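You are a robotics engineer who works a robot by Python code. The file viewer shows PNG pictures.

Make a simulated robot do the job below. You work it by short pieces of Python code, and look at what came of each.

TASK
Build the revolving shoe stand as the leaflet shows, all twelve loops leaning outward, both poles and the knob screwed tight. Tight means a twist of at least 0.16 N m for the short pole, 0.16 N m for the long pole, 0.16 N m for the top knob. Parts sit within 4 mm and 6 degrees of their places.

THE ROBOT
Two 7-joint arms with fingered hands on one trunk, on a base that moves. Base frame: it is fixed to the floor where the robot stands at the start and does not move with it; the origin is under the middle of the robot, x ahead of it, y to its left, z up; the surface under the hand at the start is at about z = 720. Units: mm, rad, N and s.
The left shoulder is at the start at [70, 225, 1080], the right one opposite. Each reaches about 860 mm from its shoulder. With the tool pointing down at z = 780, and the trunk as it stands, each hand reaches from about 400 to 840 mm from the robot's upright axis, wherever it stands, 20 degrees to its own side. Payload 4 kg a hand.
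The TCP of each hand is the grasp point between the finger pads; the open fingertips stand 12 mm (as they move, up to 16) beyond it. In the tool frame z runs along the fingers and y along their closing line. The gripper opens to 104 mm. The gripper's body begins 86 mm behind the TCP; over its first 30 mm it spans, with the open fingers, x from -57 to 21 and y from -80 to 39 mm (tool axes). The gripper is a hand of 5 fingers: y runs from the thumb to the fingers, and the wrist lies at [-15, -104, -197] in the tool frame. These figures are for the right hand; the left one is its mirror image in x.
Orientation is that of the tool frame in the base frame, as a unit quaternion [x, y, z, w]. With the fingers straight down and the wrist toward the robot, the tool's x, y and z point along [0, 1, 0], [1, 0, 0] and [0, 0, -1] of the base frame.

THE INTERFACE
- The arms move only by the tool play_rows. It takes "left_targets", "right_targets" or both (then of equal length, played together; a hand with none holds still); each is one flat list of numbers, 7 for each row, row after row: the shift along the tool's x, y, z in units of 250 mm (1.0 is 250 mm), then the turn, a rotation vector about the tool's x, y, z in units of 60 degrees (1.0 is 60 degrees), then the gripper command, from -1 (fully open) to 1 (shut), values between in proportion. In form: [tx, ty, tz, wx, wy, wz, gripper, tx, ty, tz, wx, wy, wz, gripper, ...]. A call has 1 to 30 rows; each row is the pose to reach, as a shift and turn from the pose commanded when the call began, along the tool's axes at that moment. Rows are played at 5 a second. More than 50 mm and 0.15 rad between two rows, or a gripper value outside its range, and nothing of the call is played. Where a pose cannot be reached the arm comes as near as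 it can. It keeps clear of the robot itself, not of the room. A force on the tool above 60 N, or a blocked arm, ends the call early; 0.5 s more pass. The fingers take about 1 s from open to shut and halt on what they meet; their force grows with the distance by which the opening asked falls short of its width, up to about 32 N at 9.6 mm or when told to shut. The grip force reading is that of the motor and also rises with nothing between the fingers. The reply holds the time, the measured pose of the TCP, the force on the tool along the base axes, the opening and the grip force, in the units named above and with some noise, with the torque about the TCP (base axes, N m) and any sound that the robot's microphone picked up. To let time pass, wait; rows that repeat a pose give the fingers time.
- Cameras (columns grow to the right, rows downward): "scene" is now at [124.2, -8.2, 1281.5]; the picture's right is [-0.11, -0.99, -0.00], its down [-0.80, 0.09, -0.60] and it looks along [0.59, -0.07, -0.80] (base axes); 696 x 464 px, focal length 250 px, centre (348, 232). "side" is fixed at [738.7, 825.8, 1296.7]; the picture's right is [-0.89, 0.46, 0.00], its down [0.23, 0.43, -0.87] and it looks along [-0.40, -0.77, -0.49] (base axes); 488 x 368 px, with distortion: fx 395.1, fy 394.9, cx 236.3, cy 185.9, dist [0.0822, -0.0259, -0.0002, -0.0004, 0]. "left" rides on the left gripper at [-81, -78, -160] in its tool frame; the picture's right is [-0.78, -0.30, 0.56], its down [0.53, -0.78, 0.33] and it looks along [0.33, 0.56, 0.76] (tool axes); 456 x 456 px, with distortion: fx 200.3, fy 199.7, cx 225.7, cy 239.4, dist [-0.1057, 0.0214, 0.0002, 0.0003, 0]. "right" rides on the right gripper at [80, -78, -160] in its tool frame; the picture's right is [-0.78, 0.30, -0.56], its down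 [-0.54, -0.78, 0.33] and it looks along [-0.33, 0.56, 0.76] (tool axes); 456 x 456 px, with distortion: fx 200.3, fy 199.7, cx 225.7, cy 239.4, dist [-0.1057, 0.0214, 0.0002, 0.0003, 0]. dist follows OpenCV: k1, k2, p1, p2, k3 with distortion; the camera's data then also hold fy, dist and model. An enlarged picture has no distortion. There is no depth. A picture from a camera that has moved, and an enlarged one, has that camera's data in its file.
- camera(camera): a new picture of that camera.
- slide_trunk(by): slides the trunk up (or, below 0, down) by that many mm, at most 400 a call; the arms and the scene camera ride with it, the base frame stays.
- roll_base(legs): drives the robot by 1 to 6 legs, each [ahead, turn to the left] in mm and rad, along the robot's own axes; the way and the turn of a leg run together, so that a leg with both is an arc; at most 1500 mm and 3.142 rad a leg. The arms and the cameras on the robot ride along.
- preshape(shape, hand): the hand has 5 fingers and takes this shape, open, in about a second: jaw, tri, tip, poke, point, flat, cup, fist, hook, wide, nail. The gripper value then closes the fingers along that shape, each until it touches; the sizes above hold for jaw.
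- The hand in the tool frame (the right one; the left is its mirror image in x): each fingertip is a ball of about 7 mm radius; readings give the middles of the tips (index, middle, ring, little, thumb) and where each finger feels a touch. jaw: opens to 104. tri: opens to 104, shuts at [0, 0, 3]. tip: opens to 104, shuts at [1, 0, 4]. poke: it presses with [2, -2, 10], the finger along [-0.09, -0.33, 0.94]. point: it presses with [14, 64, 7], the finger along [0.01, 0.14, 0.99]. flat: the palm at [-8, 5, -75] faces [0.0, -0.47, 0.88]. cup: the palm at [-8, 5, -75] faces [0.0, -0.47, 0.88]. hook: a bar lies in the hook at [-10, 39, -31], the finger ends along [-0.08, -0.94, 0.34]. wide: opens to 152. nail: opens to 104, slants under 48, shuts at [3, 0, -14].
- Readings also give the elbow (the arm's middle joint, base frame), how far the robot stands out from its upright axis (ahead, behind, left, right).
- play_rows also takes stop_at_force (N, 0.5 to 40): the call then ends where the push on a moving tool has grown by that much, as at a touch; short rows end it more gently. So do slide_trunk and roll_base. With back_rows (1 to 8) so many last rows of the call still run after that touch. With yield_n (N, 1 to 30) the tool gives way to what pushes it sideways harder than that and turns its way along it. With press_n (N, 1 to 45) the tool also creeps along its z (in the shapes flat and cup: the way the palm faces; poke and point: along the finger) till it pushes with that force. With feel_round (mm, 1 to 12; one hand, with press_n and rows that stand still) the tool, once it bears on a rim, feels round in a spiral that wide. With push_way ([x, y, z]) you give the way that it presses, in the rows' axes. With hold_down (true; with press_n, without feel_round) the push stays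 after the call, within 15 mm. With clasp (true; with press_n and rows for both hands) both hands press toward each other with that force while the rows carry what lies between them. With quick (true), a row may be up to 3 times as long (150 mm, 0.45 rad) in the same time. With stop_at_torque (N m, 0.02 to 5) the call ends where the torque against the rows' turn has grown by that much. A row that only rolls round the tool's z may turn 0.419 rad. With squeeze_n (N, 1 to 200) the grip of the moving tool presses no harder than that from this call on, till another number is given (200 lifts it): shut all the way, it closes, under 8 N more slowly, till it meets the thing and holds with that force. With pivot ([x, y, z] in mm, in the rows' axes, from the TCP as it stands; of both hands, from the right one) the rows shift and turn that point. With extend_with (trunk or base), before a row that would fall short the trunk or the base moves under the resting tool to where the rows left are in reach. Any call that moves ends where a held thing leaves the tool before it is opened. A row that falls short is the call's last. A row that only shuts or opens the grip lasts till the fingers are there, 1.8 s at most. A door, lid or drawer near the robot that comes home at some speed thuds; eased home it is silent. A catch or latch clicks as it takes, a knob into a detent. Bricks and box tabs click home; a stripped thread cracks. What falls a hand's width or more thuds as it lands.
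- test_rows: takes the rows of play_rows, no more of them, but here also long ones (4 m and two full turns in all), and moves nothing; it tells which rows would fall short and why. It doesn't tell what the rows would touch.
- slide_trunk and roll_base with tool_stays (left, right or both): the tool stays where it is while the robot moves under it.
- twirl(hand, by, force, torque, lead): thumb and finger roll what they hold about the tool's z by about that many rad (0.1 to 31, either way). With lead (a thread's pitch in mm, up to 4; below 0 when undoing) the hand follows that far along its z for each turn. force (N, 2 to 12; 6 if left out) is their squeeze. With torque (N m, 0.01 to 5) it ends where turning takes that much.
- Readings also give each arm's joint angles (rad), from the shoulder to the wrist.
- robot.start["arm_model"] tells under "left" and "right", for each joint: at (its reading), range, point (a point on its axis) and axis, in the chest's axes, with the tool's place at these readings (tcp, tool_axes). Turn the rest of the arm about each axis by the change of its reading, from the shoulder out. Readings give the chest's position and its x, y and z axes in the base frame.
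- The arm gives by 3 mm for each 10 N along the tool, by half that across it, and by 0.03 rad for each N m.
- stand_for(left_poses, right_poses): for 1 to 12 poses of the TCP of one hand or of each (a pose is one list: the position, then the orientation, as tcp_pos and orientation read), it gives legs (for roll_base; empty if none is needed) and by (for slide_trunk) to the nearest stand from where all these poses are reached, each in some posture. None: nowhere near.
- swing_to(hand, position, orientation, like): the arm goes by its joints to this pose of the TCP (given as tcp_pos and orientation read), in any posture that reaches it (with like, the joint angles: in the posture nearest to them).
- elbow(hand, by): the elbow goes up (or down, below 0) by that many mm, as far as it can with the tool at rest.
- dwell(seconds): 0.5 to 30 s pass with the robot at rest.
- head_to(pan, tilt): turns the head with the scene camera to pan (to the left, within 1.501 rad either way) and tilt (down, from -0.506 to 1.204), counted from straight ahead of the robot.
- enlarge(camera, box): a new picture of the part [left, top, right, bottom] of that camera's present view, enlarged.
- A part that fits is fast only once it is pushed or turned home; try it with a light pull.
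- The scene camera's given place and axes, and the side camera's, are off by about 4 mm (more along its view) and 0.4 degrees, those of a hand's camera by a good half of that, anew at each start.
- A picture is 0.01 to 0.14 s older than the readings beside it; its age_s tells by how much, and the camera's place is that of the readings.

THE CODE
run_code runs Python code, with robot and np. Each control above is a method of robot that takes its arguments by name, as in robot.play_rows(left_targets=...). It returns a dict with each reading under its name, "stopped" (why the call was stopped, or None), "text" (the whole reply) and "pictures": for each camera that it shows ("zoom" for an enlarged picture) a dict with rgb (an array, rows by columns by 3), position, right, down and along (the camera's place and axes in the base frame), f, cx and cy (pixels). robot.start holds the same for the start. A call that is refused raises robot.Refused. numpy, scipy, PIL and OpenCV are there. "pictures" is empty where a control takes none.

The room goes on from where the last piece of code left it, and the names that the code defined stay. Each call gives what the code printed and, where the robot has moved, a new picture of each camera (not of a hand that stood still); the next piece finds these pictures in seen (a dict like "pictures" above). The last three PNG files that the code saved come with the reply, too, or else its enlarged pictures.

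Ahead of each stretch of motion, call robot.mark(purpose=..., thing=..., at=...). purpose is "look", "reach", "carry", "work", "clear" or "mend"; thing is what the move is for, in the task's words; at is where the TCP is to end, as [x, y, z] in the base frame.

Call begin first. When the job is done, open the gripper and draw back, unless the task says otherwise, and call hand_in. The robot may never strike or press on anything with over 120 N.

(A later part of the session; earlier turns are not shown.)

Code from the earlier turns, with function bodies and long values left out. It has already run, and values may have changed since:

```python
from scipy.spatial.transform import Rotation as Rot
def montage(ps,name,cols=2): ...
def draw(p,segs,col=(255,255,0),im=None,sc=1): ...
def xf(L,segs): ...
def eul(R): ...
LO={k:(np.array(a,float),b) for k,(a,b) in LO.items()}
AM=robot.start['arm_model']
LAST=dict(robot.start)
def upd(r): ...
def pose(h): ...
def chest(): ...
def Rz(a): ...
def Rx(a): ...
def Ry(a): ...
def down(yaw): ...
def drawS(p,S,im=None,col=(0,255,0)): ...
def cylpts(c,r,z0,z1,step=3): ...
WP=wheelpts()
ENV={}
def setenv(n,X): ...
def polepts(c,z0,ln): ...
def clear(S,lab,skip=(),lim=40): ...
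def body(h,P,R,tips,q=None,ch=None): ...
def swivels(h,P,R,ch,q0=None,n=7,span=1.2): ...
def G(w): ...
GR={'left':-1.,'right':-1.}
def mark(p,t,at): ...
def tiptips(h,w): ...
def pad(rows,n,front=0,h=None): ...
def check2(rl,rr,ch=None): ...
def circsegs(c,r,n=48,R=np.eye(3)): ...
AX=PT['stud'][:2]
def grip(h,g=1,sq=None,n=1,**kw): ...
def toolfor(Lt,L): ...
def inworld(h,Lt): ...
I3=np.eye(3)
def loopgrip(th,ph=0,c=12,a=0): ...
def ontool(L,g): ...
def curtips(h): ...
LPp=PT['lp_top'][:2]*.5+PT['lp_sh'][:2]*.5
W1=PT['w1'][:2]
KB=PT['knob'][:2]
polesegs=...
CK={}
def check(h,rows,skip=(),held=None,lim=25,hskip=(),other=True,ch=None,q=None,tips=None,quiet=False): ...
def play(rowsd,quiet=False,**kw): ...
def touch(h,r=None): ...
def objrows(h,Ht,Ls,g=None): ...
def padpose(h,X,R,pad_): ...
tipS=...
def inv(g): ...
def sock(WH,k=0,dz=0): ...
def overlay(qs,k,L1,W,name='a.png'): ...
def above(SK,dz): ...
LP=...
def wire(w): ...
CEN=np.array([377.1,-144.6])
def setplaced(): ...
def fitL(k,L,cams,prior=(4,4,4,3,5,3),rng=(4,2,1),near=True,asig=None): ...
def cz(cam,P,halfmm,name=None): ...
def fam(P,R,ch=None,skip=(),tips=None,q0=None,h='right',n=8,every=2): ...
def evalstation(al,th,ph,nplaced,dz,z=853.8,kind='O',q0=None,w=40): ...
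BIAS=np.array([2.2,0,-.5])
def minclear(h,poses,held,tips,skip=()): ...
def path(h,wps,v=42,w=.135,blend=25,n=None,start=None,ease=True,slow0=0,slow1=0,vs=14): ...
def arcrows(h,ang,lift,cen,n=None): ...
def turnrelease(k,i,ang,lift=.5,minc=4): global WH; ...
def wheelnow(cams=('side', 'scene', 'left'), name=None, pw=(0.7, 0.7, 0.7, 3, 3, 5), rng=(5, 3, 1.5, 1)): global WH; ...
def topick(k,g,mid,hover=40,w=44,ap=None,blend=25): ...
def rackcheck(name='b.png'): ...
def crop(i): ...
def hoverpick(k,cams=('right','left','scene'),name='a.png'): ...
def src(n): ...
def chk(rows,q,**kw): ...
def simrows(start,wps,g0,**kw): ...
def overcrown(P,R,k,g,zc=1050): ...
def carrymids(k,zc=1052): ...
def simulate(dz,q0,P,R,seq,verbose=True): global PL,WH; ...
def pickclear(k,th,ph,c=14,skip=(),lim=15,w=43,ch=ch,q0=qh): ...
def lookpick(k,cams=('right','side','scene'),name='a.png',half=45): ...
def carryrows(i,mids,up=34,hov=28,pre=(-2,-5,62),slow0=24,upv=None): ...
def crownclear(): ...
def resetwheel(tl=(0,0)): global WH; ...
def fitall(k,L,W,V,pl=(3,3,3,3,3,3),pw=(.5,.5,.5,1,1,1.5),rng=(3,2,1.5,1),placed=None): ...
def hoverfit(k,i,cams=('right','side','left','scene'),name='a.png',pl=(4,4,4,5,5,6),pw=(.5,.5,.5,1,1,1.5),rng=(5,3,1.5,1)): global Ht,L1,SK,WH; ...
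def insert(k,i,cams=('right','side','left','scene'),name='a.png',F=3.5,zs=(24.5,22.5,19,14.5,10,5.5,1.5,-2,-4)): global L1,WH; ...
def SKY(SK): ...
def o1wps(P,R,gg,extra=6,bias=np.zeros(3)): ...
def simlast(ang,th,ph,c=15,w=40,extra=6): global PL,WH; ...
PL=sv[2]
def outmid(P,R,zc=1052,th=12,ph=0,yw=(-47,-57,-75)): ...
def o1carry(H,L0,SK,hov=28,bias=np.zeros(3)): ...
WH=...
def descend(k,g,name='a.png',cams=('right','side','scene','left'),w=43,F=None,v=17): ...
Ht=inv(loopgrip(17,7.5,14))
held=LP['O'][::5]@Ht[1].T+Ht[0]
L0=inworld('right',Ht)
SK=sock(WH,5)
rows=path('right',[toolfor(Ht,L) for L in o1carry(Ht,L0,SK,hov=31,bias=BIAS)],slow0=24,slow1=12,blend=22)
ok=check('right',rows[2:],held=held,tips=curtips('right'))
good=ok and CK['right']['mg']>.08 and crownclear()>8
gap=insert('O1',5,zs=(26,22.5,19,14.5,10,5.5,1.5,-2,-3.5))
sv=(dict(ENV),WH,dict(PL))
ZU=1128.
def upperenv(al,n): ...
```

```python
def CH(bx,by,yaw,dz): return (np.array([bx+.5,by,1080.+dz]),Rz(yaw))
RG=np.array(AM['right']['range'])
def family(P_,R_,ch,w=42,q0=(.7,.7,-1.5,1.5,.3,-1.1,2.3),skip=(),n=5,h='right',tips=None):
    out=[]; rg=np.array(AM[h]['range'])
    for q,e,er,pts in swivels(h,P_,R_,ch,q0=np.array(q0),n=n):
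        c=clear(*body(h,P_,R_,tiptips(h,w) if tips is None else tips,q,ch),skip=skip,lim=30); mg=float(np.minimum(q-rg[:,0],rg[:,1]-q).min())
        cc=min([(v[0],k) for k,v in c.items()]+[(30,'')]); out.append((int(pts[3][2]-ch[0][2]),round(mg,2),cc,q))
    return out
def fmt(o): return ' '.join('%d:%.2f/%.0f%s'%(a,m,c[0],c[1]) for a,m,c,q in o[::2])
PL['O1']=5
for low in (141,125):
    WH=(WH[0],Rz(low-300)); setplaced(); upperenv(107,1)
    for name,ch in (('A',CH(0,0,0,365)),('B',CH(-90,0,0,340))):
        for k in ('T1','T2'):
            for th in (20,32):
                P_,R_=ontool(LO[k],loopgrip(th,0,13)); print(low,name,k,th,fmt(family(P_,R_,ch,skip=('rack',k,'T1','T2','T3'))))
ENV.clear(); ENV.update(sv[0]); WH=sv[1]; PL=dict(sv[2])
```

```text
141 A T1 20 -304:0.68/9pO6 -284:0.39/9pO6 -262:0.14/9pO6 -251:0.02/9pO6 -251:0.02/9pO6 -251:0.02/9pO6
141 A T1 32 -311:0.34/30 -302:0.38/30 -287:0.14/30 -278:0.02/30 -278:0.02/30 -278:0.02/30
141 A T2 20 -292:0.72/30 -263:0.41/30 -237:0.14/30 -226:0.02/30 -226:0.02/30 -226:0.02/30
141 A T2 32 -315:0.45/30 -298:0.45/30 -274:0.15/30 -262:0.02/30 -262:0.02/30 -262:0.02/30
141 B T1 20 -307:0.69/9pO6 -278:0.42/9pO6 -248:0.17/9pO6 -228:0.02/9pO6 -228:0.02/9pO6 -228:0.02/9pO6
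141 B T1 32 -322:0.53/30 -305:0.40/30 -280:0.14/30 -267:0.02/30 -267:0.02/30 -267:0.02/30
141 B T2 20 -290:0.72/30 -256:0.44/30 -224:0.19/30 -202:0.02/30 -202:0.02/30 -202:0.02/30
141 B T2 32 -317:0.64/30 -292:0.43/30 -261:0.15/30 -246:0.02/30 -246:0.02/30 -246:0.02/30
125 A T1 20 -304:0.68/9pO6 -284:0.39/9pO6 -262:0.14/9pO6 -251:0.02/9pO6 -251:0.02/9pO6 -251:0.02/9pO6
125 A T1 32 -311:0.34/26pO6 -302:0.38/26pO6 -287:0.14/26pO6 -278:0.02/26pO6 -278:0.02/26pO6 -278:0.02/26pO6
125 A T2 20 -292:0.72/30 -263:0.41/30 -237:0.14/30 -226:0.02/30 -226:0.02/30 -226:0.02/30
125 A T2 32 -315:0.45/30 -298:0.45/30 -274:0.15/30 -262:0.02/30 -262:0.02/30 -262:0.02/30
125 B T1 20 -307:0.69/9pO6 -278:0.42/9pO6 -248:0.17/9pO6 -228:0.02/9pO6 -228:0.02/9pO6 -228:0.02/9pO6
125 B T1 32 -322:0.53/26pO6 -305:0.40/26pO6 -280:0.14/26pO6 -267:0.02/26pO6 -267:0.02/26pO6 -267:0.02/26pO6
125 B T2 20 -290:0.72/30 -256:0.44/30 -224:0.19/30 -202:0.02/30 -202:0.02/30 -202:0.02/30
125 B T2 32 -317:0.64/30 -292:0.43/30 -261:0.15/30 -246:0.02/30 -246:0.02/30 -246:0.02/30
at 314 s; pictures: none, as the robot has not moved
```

```python
ok=turnrelease('O1',5,0); wheelnow(name='a.png'); resetwheel()
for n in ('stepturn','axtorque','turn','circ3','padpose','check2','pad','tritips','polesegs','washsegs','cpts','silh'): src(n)
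print(LAST['left_joint angles'],LAST['left_elbow'],pose('left'),AM['left']['range'])
```

```text
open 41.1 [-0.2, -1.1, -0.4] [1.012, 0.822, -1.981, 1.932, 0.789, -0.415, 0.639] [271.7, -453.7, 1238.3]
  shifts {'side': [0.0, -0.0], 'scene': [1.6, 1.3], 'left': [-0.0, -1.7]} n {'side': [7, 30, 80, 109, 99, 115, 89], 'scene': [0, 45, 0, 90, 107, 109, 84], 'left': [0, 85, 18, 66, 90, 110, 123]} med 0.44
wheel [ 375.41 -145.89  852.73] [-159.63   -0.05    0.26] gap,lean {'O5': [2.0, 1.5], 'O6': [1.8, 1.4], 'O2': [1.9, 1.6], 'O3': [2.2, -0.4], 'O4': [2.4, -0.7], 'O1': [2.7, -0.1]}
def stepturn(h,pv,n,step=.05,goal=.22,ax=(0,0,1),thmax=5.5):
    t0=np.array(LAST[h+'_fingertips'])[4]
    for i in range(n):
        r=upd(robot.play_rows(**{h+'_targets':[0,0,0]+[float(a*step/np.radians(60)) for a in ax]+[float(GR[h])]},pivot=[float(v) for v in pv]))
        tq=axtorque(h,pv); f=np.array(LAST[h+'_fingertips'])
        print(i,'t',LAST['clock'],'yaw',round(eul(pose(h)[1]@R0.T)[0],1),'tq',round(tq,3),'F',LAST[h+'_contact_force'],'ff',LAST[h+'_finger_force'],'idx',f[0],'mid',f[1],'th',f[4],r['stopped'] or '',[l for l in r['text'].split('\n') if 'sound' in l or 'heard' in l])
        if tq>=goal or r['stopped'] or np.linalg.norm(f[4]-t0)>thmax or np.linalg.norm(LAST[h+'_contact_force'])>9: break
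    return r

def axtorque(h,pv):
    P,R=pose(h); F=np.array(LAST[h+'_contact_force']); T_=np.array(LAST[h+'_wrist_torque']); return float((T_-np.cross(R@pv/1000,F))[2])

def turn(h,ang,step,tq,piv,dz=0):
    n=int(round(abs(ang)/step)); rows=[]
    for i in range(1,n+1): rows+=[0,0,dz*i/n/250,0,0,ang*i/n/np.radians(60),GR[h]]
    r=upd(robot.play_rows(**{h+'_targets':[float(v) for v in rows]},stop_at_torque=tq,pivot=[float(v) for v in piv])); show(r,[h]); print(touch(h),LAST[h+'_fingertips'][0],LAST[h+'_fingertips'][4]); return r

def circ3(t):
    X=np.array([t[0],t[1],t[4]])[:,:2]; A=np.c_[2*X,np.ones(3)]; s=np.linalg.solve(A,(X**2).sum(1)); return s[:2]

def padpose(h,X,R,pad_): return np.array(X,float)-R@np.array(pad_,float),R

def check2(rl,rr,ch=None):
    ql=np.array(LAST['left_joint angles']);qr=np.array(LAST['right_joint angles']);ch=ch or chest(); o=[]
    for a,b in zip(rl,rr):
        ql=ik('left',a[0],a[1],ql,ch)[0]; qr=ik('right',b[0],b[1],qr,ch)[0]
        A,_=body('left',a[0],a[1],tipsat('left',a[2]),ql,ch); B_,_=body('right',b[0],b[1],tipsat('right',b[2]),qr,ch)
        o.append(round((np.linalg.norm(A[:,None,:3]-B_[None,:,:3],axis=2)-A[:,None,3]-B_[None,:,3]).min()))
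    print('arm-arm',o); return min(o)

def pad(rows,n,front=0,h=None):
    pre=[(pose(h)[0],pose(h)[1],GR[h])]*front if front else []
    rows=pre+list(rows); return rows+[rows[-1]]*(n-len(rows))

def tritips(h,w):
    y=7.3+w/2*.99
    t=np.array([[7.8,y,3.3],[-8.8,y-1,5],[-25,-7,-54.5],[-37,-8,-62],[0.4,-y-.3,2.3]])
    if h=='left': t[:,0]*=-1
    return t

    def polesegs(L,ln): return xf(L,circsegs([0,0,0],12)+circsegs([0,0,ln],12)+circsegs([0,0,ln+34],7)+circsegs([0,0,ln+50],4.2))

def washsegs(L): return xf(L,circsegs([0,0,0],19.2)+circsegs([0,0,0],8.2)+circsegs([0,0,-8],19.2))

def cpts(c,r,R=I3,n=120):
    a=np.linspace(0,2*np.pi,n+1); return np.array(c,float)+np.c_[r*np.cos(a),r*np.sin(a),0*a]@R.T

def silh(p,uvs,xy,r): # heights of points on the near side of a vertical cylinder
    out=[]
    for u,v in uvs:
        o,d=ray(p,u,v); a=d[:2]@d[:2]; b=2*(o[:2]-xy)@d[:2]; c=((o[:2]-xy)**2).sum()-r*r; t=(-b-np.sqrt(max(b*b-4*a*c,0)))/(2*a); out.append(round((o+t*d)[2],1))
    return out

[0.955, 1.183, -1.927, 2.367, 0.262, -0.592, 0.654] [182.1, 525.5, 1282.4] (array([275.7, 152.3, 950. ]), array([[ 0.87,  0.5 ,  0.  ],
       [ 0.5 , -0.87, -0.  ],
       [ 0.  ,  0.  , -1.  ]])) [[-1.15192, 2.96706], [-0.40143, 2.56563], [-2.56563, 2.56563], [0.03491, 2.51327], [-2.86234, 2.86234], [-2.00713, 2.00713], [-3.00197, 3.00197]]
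at 316 s; pictures: scene, right, side, a.png
```

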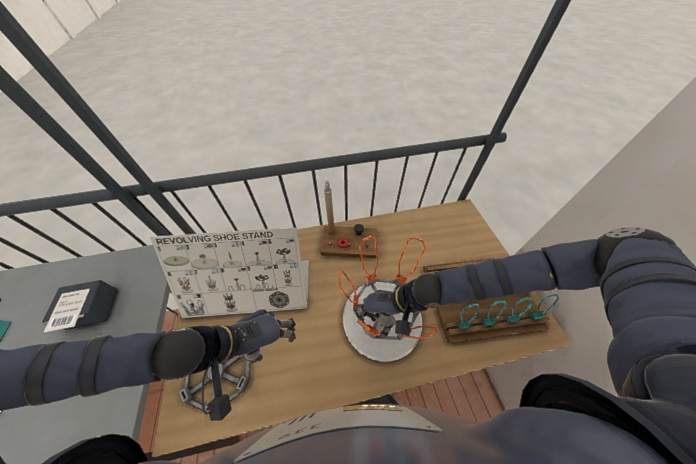

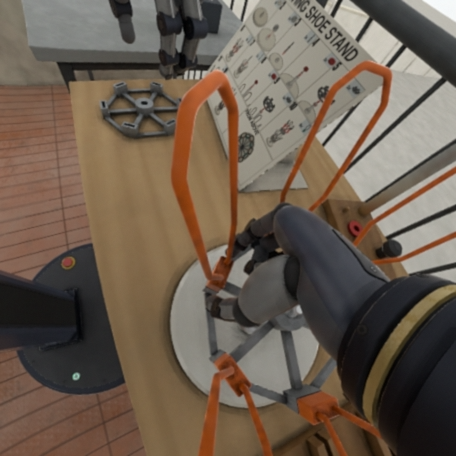

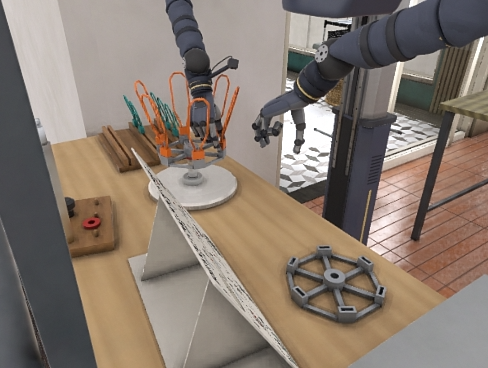

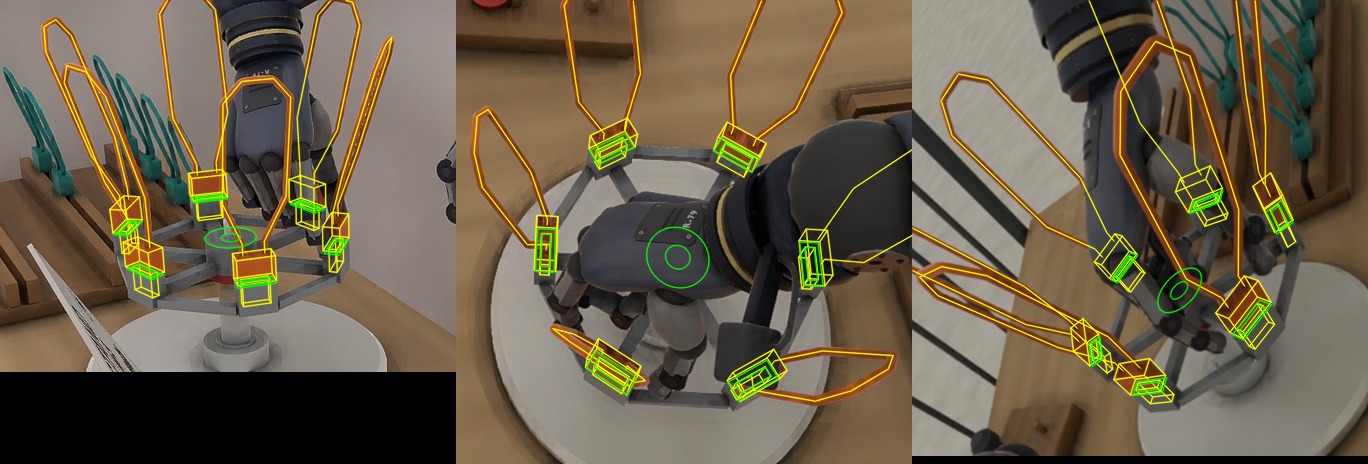

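```python
WL=WH; print(LPp,W1,KB)
LPL=(np.r_[LPp[:2],744.5],I3)
qs=[cz('scene',np.r_[LPp[:2],1000],45),cz('side',np.r_[LPp[:2],1000],45),cz('right',np.r_[LPp[:2],1000],45),cz('left',np.r_[LPp[:2],1000],45)]
montage([crop(draw(q,polesegs(LPL,240))) for q in qs],'a.png',4)
ch=chest(); qL=LAST['left_joint angles']
for yaw in (-60,-40,-20,0,20):
    print('pick',yaw,fmt(family(np.r_[LPp[:2],1014],down(yaw),ch,w=40,q0=qL,h='left',skip=('lp',))))
for yaw in (-80,-60,-40,-20,0,20,40):
    for z in (1165,1095): print('mount',yaw,z,fmt(family(np.r_[AX,z],down(yaw),ch,w=16,q0=qL,h='left',skip=('lp',))))
```

```text
[734.27  -4.98] [677.32 -44.3 ] [ 719.74 -113.04]
pick -60 
pick -40 -124:0.27/21railing -110:0.34/21railing -92:0.37/21railing -72:0.36/21railing -56:0.32/21railing -44:0.02/21railing
pick -20 -155:0.25/26railing -134:0.36/26railing -103:0.41/26railing -68:0.40/26railing -37:0.34/26railing -19:0.02/26railing
pick 0 -157:0.16/22railing -140:0.27/22railing -112:0.34/22railing -77:0.35/22railing -44:0.30/22railing -20:0.03/22railing
pick 20 -122:0.05/20railing -115:0.12/20railing -102:0.17/20railing -85:0.18/20railing -67:0.16/20railing -53:0.11/20railing
mount -80 1165 -220:0.29/30 -151:0.49/30 -57:0.59/30 44:0.59/30 138:0.48/30 194:0.33/30
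mount -80 1095 -255:0.37/30 -189:0.53/30 -99:0.60/30 0:0.57/30 93:0.44/30 145:0.26/30
mount -60 1165 -243:0.16/30 -184:0.36/30 -95:0.52/30 9:0.52/30 113:0.49/30 195:0.34/30
mount -60 1095 -279:0.28/30 -226:0.46/30 -142:0.55/30 -41:0.55/30 59:0.46/30 136:0.30/30
mount -40 1165 -254:0.05/30 -208:0.14/30 -129:0.32/30 -26:0.48/30 82:0.44/30 177:0.32/30
mount -40 1095 -290:0.18/30 -252:0.29/30 -178:0.42/30 -81:0.49/30 25:0.42/30 121:0.26/30
mount -20 1165 -169:0.02/30 -169:0.02/30 -155:0.04/30 -63:0.24/30 43:0.36/30 145:0.27/30
mount -20 1095 -290:0.08/30 -264:0.11/30 -205:0.16/30 -119:0.30/30 -15:0.35/30 87:0.23/30
mount 0 1165 -64:0.02/30 -64:0.02/30 -64:0.02/30 -14:0.15/30 88:0.22/30 177:0.11/30
mount 0 1095 -156:0.02/30 -156:0.02/30 -155:0.02/30 -109:0.10/30 -11:0.23/30 86:0.12/30
mount 20 1165 -1:0.02/30 -1:0.02/30 -1:0.02/30 46:0.14/30 138:0.07/30 170:0.02/30
mount 20 1095 -72:0.02/30 -72:0.02/30 -72:0.02/30 -25:0.14/30 67:0.04/30 84:0.02/30
mount 40 1165 31:0.02/30 31:0.02/30 31:0.02/30 77:0.04/30
mount 40 1095 -34:0.02/30 -34:0.02/30 -34:0.02/30 9:0.03/30
at 316 s; pictures: a.png
```

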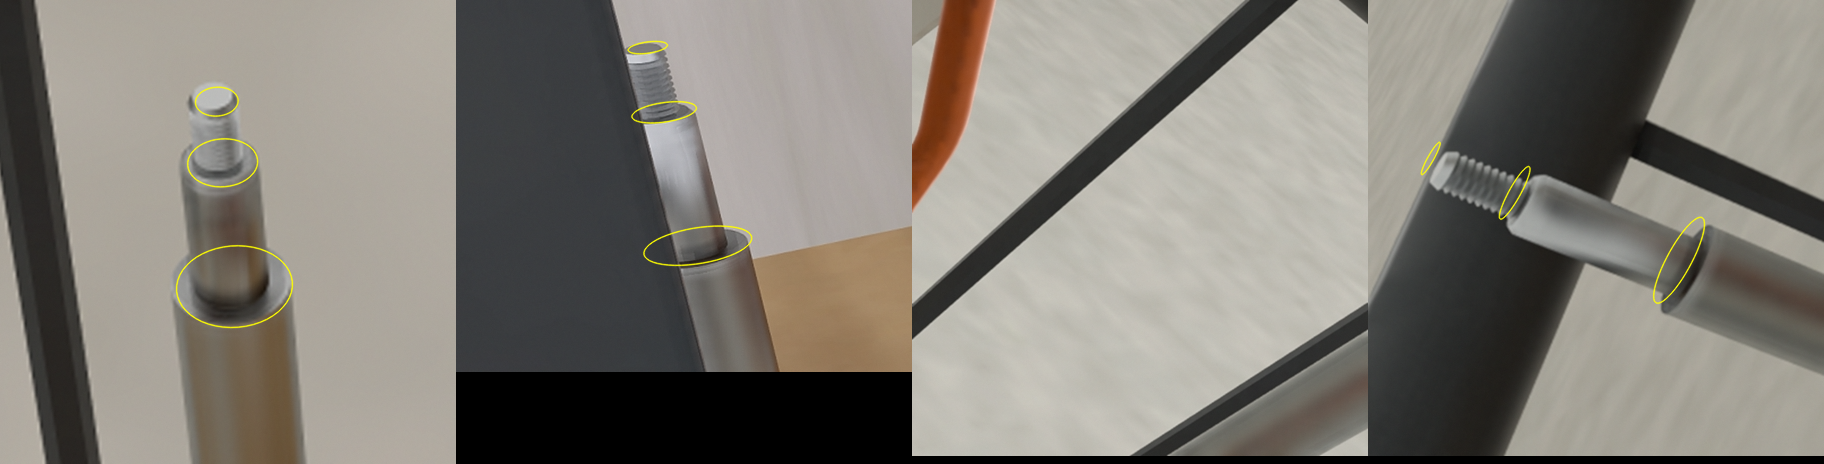

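```python
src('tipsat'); print(SHAPE if 'SHAPE' in globals() else None)
P,R=pose('right'); rad=np.r_[P[:2]-CEN,0]; rad/=np.linalg.norm(rad)
PARK_R=(np.array([330,-400,1000.]),down(40))
rr=path('right',[(P-R[:,2]*45-rad*3,R),((360,-115,1000),down(50)@Ry(12)@Rx(8)),((392,-185,1060),down(42)@Ry(8)@Rx(10)),((375,-310,1056),down(38)@Ry(3)@Rx(6)),PARK_R])
check('right',rr,tips=curtips('right'))
PADT=np.array([-.2,-.8,3.6]); RLP=down(-25); Pl,_=padpose('left',np.r_[LPp[:2],1011.5],RLP,PADT)
wl=[((420,130,1090),down(-50),G(60)),((640,30,1095),down(-30),G(46)),(Pl+[0,0,48],RLP,G(44))]
rl=path('left',wl); check('left',rl,tips=tiptips('left',50))
check('left',path('left',[(Pl,RLP)],start=rl[-1][:2],v=10),q=CK['left']['q'],tips=tiptips('left',44))
N=max(len(rr),len(rl)); print(len(rr),len(rl))
```

```text
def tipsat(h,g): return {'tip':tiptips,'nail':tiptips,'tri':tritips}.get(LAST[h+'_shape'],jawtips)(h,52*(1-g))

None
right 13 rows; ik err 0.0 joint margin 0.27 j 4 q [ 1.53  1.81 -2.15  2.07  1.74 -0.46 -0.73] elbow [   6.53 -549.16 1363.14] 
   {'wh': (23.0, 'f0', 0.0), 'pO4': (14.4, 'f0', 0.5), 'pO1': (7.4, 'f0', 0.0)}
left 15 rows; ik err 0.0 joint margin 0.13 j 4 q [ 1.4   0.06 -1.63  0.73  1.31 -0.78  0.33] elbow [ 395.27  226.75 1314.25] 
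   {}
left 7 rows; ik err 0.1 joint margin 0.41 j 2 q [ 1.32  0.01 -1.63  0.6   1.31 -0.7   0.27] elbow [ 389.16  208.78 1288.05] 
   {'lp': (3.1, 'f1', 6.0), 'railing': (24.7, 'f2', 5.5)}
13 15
at 316 s; pictures: none, as the robot has not moved
```

```python
def camview(h,P_,R_,X):
    s=1 if h=='right' else -1
    c=P_+R_@np.array([80*s,-78,-160]); al=R_@np.array([-.33*s,.56,.76]); rt=R_@np.array([-.78,.30*s,-.56*s]); dn=R_@np.array([-.54*s,-.78,.33]); d=np.array(X)-c
    x,y=d@rt/(d@al),d@dn/(d@al); r2=x*x+y*y; f=1-.1057*r2+.0214*r2*r2
    return np.round([225.7+200*x*f,239.4+200*y*f,np.linalg.norm(d),np.degrees(np.arctan2(d[1],d[0])),np.degrees(np.arcsin(d[2]/np.linalg.norm(d)))])
for park in ((np.array([380,-420,980.]),down(15)),(np.array([350,-420,960.]),down(10)@Ry(15)),(np.array([400,-430,980.]),down(0)@Ry(25)),(np.array([430,-420,1000.]),down(10)@Ry(25)),(np.array([400,-400,1000.]),down(-10)@Ry(30))):
    rr=path('right',[(P-R[:,2]*45-rad*3,R),((365,-110,1000),down(35)@Ry(14)@Rx(8)),((415,-185,1060),down(12)@Ry(14)@Rx(10)),((420,-310,1056),park[1]@Rx(6)),park])
    check('right',rr,tips=curtips('right')); print('   view',camview('right',*park,np.r_[AX,870]),camview('right',*park,np.r_[AX,1140]))
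```

```text
right 15 rows; ik err 0.1 joint margin 0.26 j 4 q [ 1.23  1.66 -1.94  2.03  0.83 -0.32  0.56] elbow [  56.5  -555.08 1368.53] 
   {'wh': (21.9, 'f0', 0.0), 'pO4': (13.7, 'f0', 0.5), 'pO1': (6.8, 'f0', 0.0)}
   view [ 26. 140. 360.  67. -49.] [-427698. -899554.     238.      67.       0.]
right 15 rows; ik err 0.1 joint margin 0.26 j 4 q [ 1.26  1.69 -2.08  1.9   2.06 -0.16 -0.5 ] elbow [  46.96 -554.56 1368.3 ] 
   {'wh': (22.6, 'f0', 0.0), 'pO4': (13.9, 'f0', 0.5), 'pO1': (7.1, 'f0', 0.0)}
   view [ 57. 174. 383.  67. -44.] [ -7838. -10898.    277.     67.      1.]
right 15 rows; ik err 0.1 joint margin 0.26 j 4 q [ 1.3   1.62 -2.05  1.77  2.53 -0.23 -0.68] elbow [  68.12 -555.23 1362.31] 
   {'wh': (22.1, 'f0', 0.0), 'pO4': (13.7, 'f0', 0.5), 'pO1': (6.9, 'f0', 0.0)}
   view [ 29. 247. 407.  79. -45.] [-15591.  -7979.    287.     79.     -4.]
right 14 rows; ik err 0.0 joint margin 0.26 j 4 q [ 1.21  1.54 -1.85  1.67  2.46 -0.43 -0.67] elbow [  94.37 -554.1  1356.37] 
   {'wh': (22.7, 'f0', 0.0), 'pO4': (14.0, 'f0', 0.5), 'pO1': (7.2, 'f0', 0.0)}
   view [ 48. 245. 421.  85. -47.] [-1619.  -763.   288.    85.    -8.]
right 15 rows; ik err 0.1 joint margin 0.26 j 4 q [ 1.18  1.67 -1.93  1.93  1.89 -0.06  0.13] elbow [  54.48 -555.01 1370.04] 
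   {'wh': (21.9, 'f0', 0.0), 'pO4': (13.7, 'f0', 0.5), 'pO1': (6.8, 'f0', 0.0)}
   view [ 50. 294. 403.  78. -50.] [-4108.  -899.   262.    78.    -8.]
at 316 s; pictures: none, as the robot has not moved
```

```python
PARK_R=(np.array([545,-370,1010.]),down(-35))
rr=path('right',[(P-R[:,2]*45-rad*3,R),((372,-112,1000),down(28)@Ry(14)@Rx(8)),((430,-190,1060),down(-8)@Ry(12)@Rx(10)),((495,-300,1056),down(-30)@Ry(5)@Rx(6)),PARK_R])
okr=check('right',rr,tips=curtips('right')); print(CK['right']['q'])
N=max(len(rr),len(rl)); rl2=pad(rl,N); rr2=pad(rr,N)
okl=check('left',rl2,tips=tiptips('left',50)); m=check2(rl2,rr2)
if okr and okl and m>40:
    mark('reach','long pole',Pl)
    r=upd(robot.preshape(shape='tip',hand='left')); GR['left']=G(LAST['left_width']); print(LAST['left_width'],LAST['left_shape'])
    rl=path('left',wl,n=N); r=play({'left':rl,'right':rr2})
    qs=[cz(c,np.r_[LPp[:2],1020],50) for c in ('left','scene','side')]
    montage([crop(drawS(q,tipS('left'),draw(q,polesegs(LPL,240)))) for q in qs],'a.png',3)
```

```text
right 16 rows; ik err 0.2 joint margin 0.23 j 4 q [ 1.22  1.1  -1.65  1.81  0.63 -1.19  1.62] elbow [ 226.68 -509.81 1313.04] 
   {'wh': (22.7, 'f0', 0.0), 'pO4': (13.9, 'f0', 0.5), 'pO1': (7.2, 'f0', 0.0), 'pO2': (18.1, 'f0', 9.5)}
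[ 1.22  1.1  -1.65  1.81  0.63 -1.19  1.62]
left 16 rows; ik err 0.0 joint margin 0.13 j 4 q [ 1.4   0.06 -1.63  0.73  1.31 -0.78  0.33] elbow [ 395.27  226.75 1314.25] 
   {}
arm-arm [156, 154, 157, 162, 173, 188, 180, 164, 151, 146, 148, 153, 161, 171, 179, 183]
102.1 tip
left [ 733.8   -4.9 1062.1] R [-25.16   0.     0.  ] w 44.8 ff 0.0 F [-0.3, 0.1, -0.2] T [-0.01, 0.01, 0.0] el [396.1, 229.1, 1312.1]
right [ 543.8 -369.6 1009.8] R [-35.23   0.15   0.21] w 41.1 ff 0.1 F [0.4, 0.5, 1.0] T [0.01, 0.03, 0.0] el [227.6, -510.7, 1314.0]
t 320.5 stopped: None ["left joints allow a turn about the tool's z of: [0.349, -0.873]", "right joints allow a turn about the tool's z of: [1.92, -0.873]"] chest z 1369.2
at 321 s; pictures: scene, right, left, side, a.png
```

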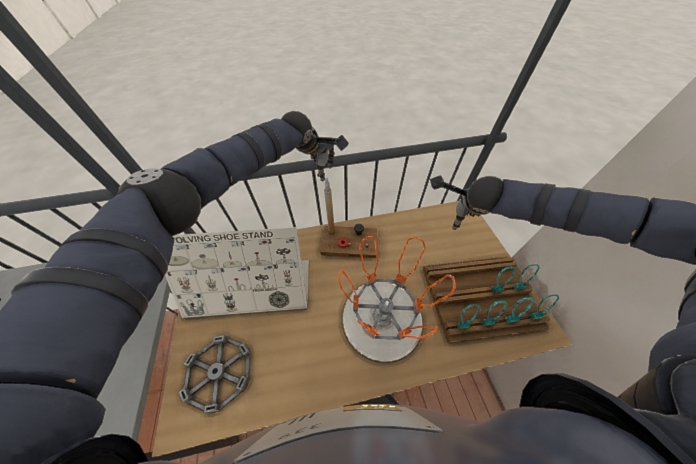

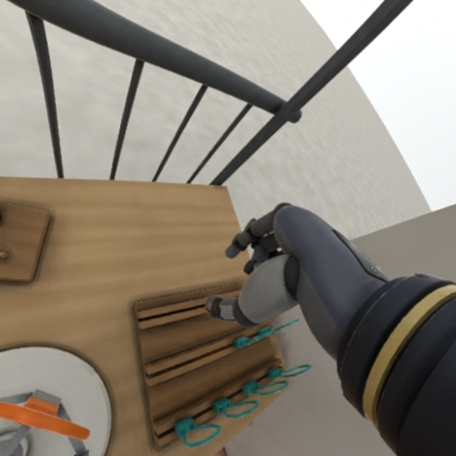

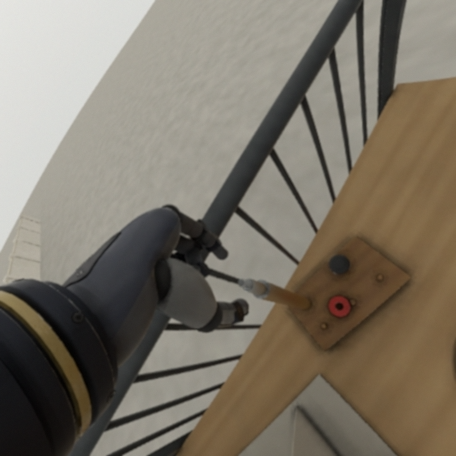

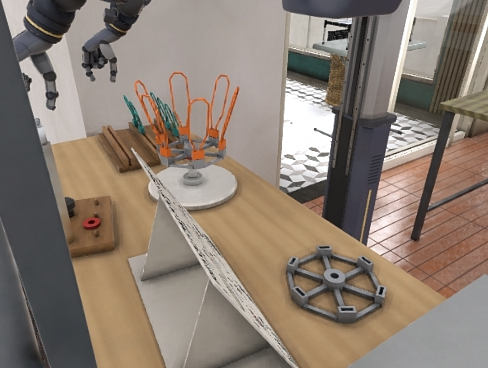

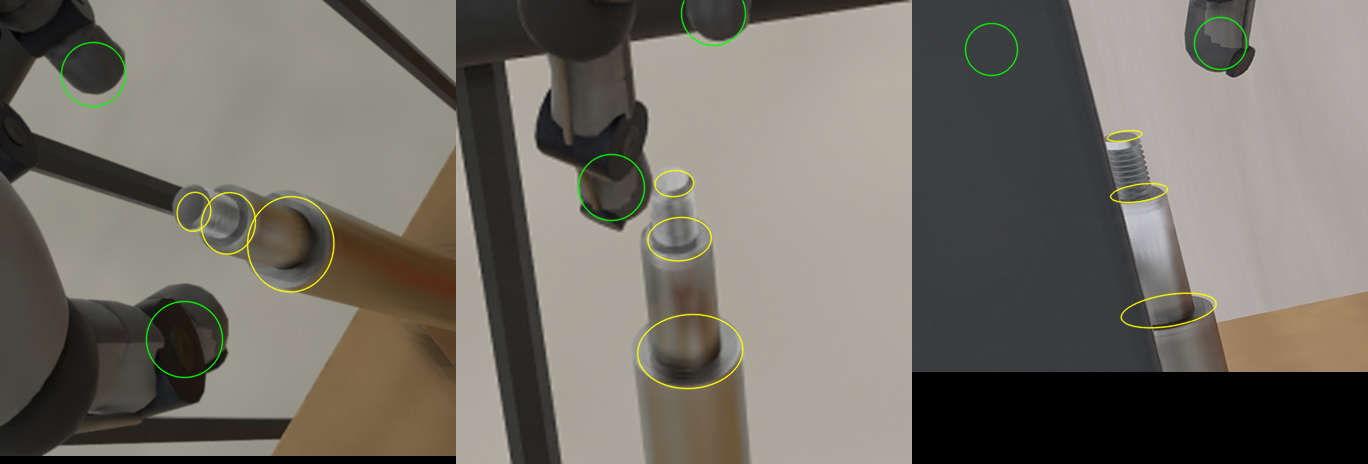

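```python
r=play({'left':path('left',[(Pl+[0.2,.4,0],RLP,G(34))],v=18)})
qs=[cz(c,np.r_[LPp[:2],1015],35) for c in ('left','scene','side')]
montage([crop(drawS(q,tipS('left'),draw(q,polesegs(LPL,240)))) for q in qs],'a.png',3); print(touch('left'),curtips('left'))
```

```text
left [ 736.    -6.5 1015.9] R [-25.16   0.     0.  ] w 34.8 ff 0.1 F [-0.4, 0.0, -0.6] T [-0.01, 0.01, -0.06] el [388.3, 209.6, 1285.6]
t 321.9 stopped: None ["left joints allow a turn about the tool's z of: [0.175, -0.873]"] chest z 1371.0
None [[ -0.4  23.8   4.3]
 [  8.8  -4.4 -47.3]
 [ 25.1  -7.5 -54.9]
 [ 36.3  -7.8 -61.7]
 [ -0.1 -25.5   2.7]]
at 322 s; pictures: scene, left, side, a.png
```

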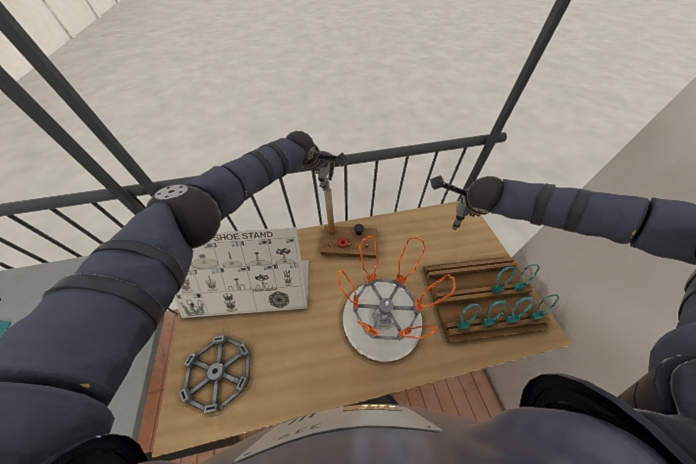

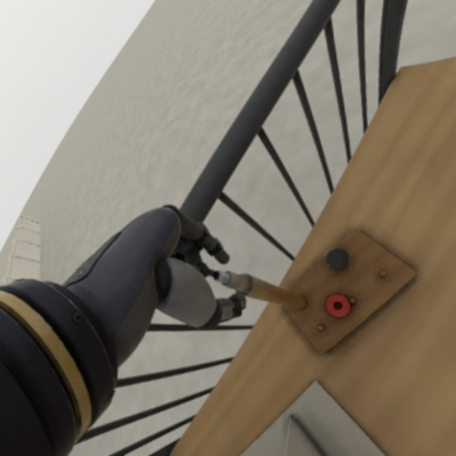

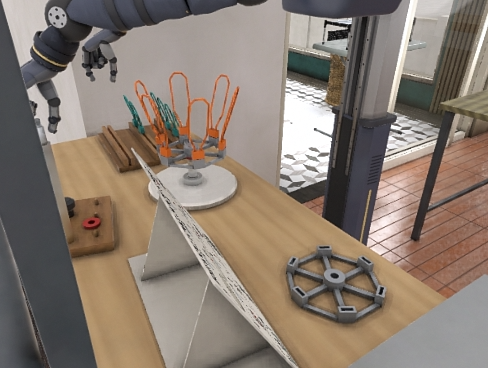

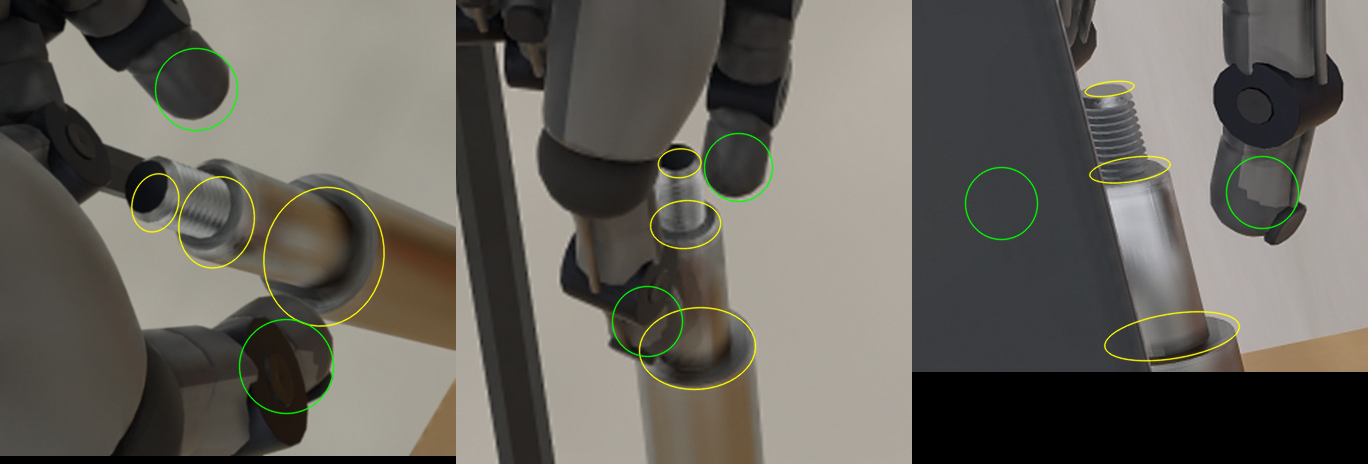

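```python
grip('left',1,15,n=2); print(touch('left'))
ENV.pop('lp'); P,R=pose('left'); t=curtips('left'); mid_=(t[0]+t[4])/2; print(mid_)
HP=(np.array([mid_[0],mid_[1],P[2]-744.5]),R.T@I3)   # pole bottom in the tool frame
HP=(np.array([-.2,-.8,1015.3-744.5]),R.T)
heldP=(polepts((0,0),0,240)[::7])@HP[1].T+HP[0]
def poletool(B,yaw): R_=down(yaw); return np.array(B,float)-R_@HP[0],R_
a=np.radians(51); u=np.array([np.cos(a),np.sin(a)])
B0=P+R@HP[0]; print(B0)
wl=[poletool(B0+[0,0,32],-25),poletool([690,5,850],-28),poletool(np.r_[AX+u*235+[25,-12],893],-38),poletool(np.r_[AX+u*150,893],-44),poletool(np.r_[AX+u*25,891],-48),poletool(np.r_[AX,879],-48)]
rl=path('left',wl,v=32,slow0=22,slow1=30,vs=12,blend=22)
ok=check('left',rl[3:],held=heldP,tips=curtips('left'),lim=30)
```

```text
left [ 736.2   -6.5 1015.7] R [-25.07   0.1    0.06] w 12.1 ff 15.1 F [0.8, -0.4, 0.6] T [-0.03, -0.03, -0.03] el [388.3, 209.6, 1285.6]
t 323.6 stopped: None ["left joints allow a turn about the tool's z of: [0.175, -0.873]"] chest z 1371.0
[-1.5, 8.5, 3.9] [-0.4, -15.4, 2.4]
[[0.1, 6.4, 4.0], None, None, None, [-0.3, -9.4, 2.2]]
[-0.95 -3.45  3.15]
[735.1   -5.89 744.9 ]
left 19 rows; ik err 0.3 joint margin 0.47 j 4 q [ 1.54  0.12 -1.62  2.01  0.93 -1.24  1.17] elbow [ 399.33  242.8  1359.76] 
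   {'pO3*': (19.4, 'held', 11.5), 'pO4*': (16.4, 'held', 11.5), 'sp*': (11.2, 'held', 18.0), 'wh*': (24.5, 'held', 18.0)}
at 324 s; pictures: scene, left, side
```

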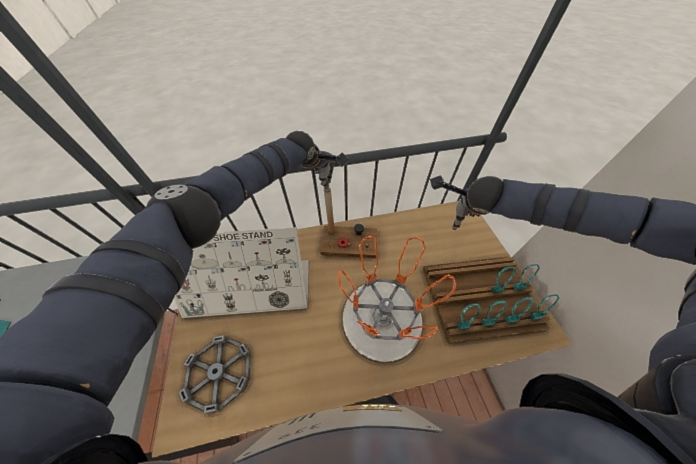

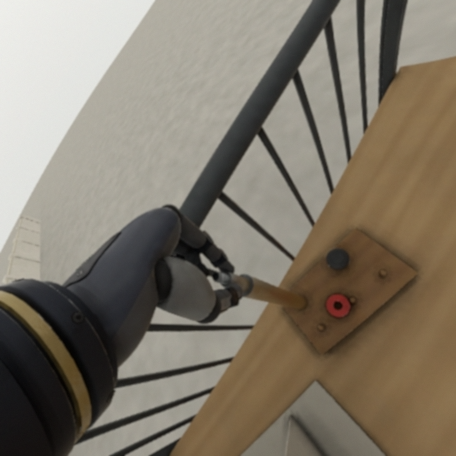

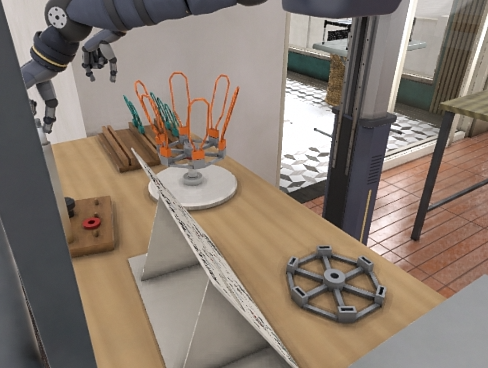

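```python
rl=path('left',wl[:2]+[poletool(np.r_[AX+u*215,893],-40)],v=34,slow0=22,vs=12,blend=22)
if check('left',rl[3:],held=heldP,tips=curtips('left'),lim=30):
    mark('carry','long pole',wl[-1][0]); r=play({'left':rl}); print(touch('left'),curtips('left')[[0,4]])
    LPL=inworld('left',HP); print(LPL[0])
    qs=[cz('side',LPL[0]+[0,0,130],190),cz('scene',LPL[0]+[0,0,100],130),cz('left',LPL[0]+[0,0,60],110),cz('right',LPL[0]+[0,0,60],110)]
    montage([crop(draw(q,polesegs(LPL,240))) for q in qs],'a.png',4)
```

```text
left 10 rows; ik err 0.3 joint margin 0.5 j 2 q [ 1.57  0.61 -1.6   1.95  1.13 -1.04  0.76] elbow [ 350.71  397.99 1369.4 ] 
   {}
left [ 512.    22.7 1163.3] R [-39.69  -0.21  -0.1 ] w 9.9 ff 15.7 F [0.6, 0.0, -1.2] T [-0.03, -0.02, 0.0] el [351.6, 400.5, 1374.9]
t 326.7 stopped: None ["left joints allow a turn about the tool's z of: [3.316, -2.443]"] chest z 1373.7
[[0.1, 6.1, 4.1], None, None, None, [-0.5, -10.3, 2.0]] [[ -1.5   8.5   3.9]
 [ -0.4 -15.4   2.4]]
[511.72  22.08 892.5 ]
at 327 s; pictures: scene, left, side, a.png
```

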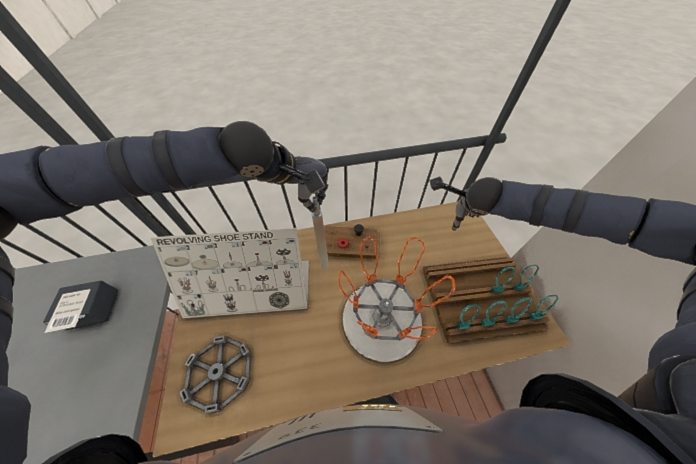

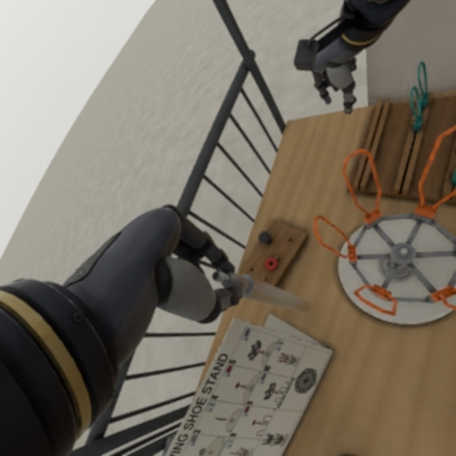

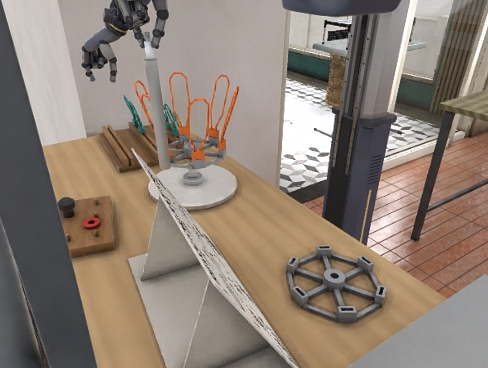

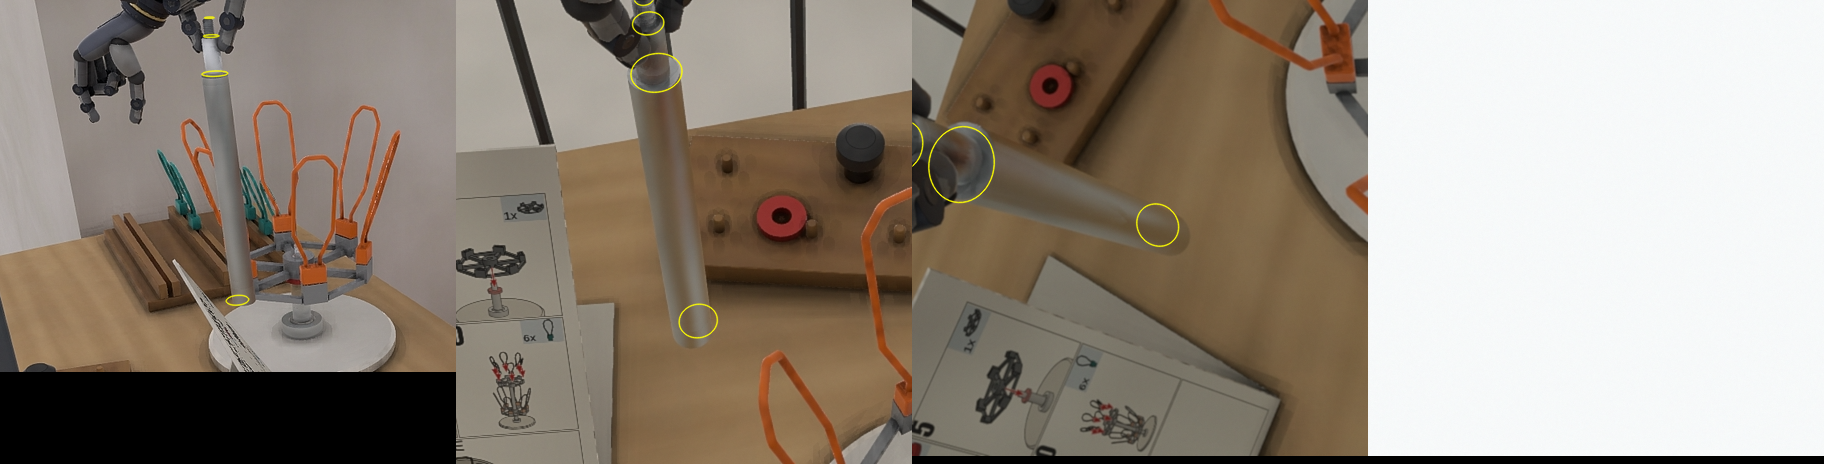

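```python
Bg=LPL[0]+[-6,5,0]
qb=[cz(c,Bg+[0,0,8],32) for c in ('side','scene','left')]; qt=[cz(c,LPL[0]+[0,0,245],32) for c in ('side','scene','left')]
def boost(im,k=2.0):
    im=np.asarray(im).astype(float); m=im.mean((0,1)); return np.clip((im-m)*k+135,0,255).astype('uint8')
def poleL(B,T): 
    z=np.array(T,float)-B; z/=np.linalg.norm(z); return (np.array(B,float),Rot.align_vectors([z],[[0,0,1]])[0].as_matrix())
Lg=poleL(Bg,LPL[0]+[0,0,268])
def polesil(L,p,ln=240,r=12.5):
    ax=L[1][:,2]; n=np.cross(ax,L[0]-p['position']); n/=np.linalg.norm(n)
    return [(L[0]+s*n*r,L[0]+s*n*r+ax*ln) for s in(1,-1)]+xf(L,circsegs([0,0,0],r)+circsegs([0,0,ln],r))
ims=[crop(boost(q['rgb'])) for q in qb+qt]
montage([crop(draw(q,polesil(Lg,q),im=boost(q['rgb']))) for q in qb+qt],'a.png',3); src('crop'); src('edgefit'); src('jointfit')
```

```text
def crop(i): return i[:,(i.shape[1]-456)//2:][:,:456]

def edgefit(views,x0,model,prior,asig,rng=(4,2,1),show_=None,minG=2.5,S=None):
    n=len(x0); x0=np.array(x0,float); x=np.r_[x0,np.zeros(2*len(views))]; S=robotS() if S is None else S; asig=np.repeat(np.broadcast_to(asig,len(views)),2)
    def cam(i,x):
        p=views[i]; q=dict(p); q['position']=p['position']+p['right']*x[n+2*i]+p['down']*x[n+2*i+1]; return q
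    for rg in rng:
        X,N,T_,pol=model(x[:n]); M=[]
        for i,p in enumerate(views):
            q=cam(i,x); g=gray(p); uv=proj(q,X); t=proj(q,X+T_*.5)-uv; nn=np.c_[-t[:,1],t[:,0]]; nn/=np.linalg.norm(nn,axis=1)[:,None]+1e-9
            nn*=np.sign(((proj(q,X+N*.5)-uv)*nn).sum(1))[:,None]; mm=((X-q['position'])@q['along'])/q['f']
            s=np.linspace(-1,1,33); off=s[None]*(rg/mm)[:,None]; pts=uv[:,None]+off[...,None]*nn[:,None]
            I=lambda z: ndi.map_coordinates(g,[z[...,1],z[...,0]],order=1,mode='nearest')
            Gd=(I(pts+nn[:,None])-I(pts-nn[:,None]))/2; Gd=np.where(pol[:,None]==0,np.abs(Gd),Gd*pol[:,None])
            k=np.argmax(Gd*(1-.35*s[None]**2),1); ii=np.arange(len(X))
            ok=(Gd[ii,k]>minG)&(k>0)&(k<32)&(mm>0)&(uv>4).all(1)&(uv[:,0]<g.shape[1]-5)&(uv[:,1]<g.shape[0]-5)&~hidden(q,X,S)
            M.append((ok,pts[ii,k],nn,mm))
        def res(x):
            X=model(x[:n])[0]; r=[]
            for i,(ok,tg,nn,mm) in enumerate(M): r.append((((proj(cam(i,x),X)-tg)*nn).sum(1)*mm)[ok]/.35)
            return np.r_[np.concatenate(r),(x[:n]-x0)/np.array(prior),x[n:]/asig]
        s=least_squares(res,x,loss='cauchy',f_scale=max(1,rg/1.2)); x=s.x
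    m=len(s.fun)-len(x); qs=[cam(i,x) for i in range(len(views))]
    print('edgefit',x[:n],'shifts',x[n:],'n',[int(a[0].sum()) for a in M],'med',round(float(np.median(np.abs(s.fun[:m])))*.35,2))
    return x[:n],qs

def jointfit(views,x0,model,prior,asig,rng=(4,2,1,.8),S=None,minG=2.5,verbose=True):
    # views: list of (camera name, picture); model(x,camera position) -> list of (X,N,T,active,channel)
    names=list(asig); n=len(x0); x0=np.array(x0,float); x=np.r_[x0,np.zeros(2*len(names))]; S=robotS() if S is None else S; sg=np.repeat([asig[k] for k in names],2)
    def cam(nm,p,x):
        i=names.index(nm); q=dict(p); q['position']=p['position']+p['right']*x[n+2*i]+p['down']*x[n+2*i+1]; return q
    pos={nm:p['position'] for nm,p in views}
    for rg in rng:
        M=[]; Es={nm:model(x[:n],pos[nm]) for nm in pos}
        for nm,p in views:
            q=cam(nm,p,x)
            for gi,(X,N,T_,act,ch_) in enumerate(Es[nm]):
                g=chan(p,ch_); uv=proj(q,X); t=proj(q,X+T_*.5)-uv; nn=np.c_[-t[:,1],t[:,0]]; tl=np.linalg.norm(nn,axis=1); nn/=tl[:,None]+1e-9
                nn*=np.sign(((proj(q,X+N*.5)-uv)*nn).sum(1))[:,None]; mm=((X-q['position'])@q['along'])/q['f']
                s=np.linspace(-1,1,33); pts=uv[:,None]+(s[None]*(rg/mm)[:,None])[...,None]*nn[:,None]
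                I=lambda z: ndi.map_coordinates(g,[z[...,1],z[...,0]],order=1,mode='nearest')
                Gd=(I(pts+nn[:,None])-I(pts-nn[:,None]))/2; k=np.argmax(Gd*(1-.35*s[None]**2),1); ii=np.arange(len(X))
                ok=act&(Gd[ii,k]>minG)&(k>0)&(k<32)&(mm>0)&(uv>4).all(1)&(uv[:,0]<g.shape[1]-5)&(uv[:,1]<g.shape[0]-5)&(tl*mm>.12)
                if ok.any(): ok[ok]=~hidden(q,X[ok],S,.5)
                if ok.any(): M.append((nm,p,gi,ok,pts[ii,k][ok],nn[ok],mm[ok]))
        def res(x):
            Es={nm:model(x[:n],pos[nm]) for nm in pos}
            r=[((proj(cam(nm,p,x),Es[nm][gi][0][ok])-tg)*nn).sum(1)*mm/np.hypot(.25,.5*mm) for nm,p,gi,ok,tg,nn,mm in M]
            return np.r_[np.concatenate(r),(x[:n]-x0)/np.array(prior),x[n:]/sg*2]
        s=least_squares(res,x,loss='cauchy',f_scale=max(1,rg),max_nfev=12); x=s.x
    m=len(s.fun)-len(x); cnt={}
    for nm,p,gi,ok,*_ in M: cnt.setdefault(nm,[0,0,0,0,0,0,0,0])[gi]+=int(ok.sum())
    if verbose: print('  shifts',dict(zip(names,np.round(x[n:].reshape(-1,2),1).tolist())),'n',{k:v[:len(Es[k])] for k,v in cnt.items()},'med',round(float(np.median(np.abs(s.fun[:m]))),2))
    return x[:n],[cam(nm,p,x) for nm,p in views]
at 327 s; pictures: a.png
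```

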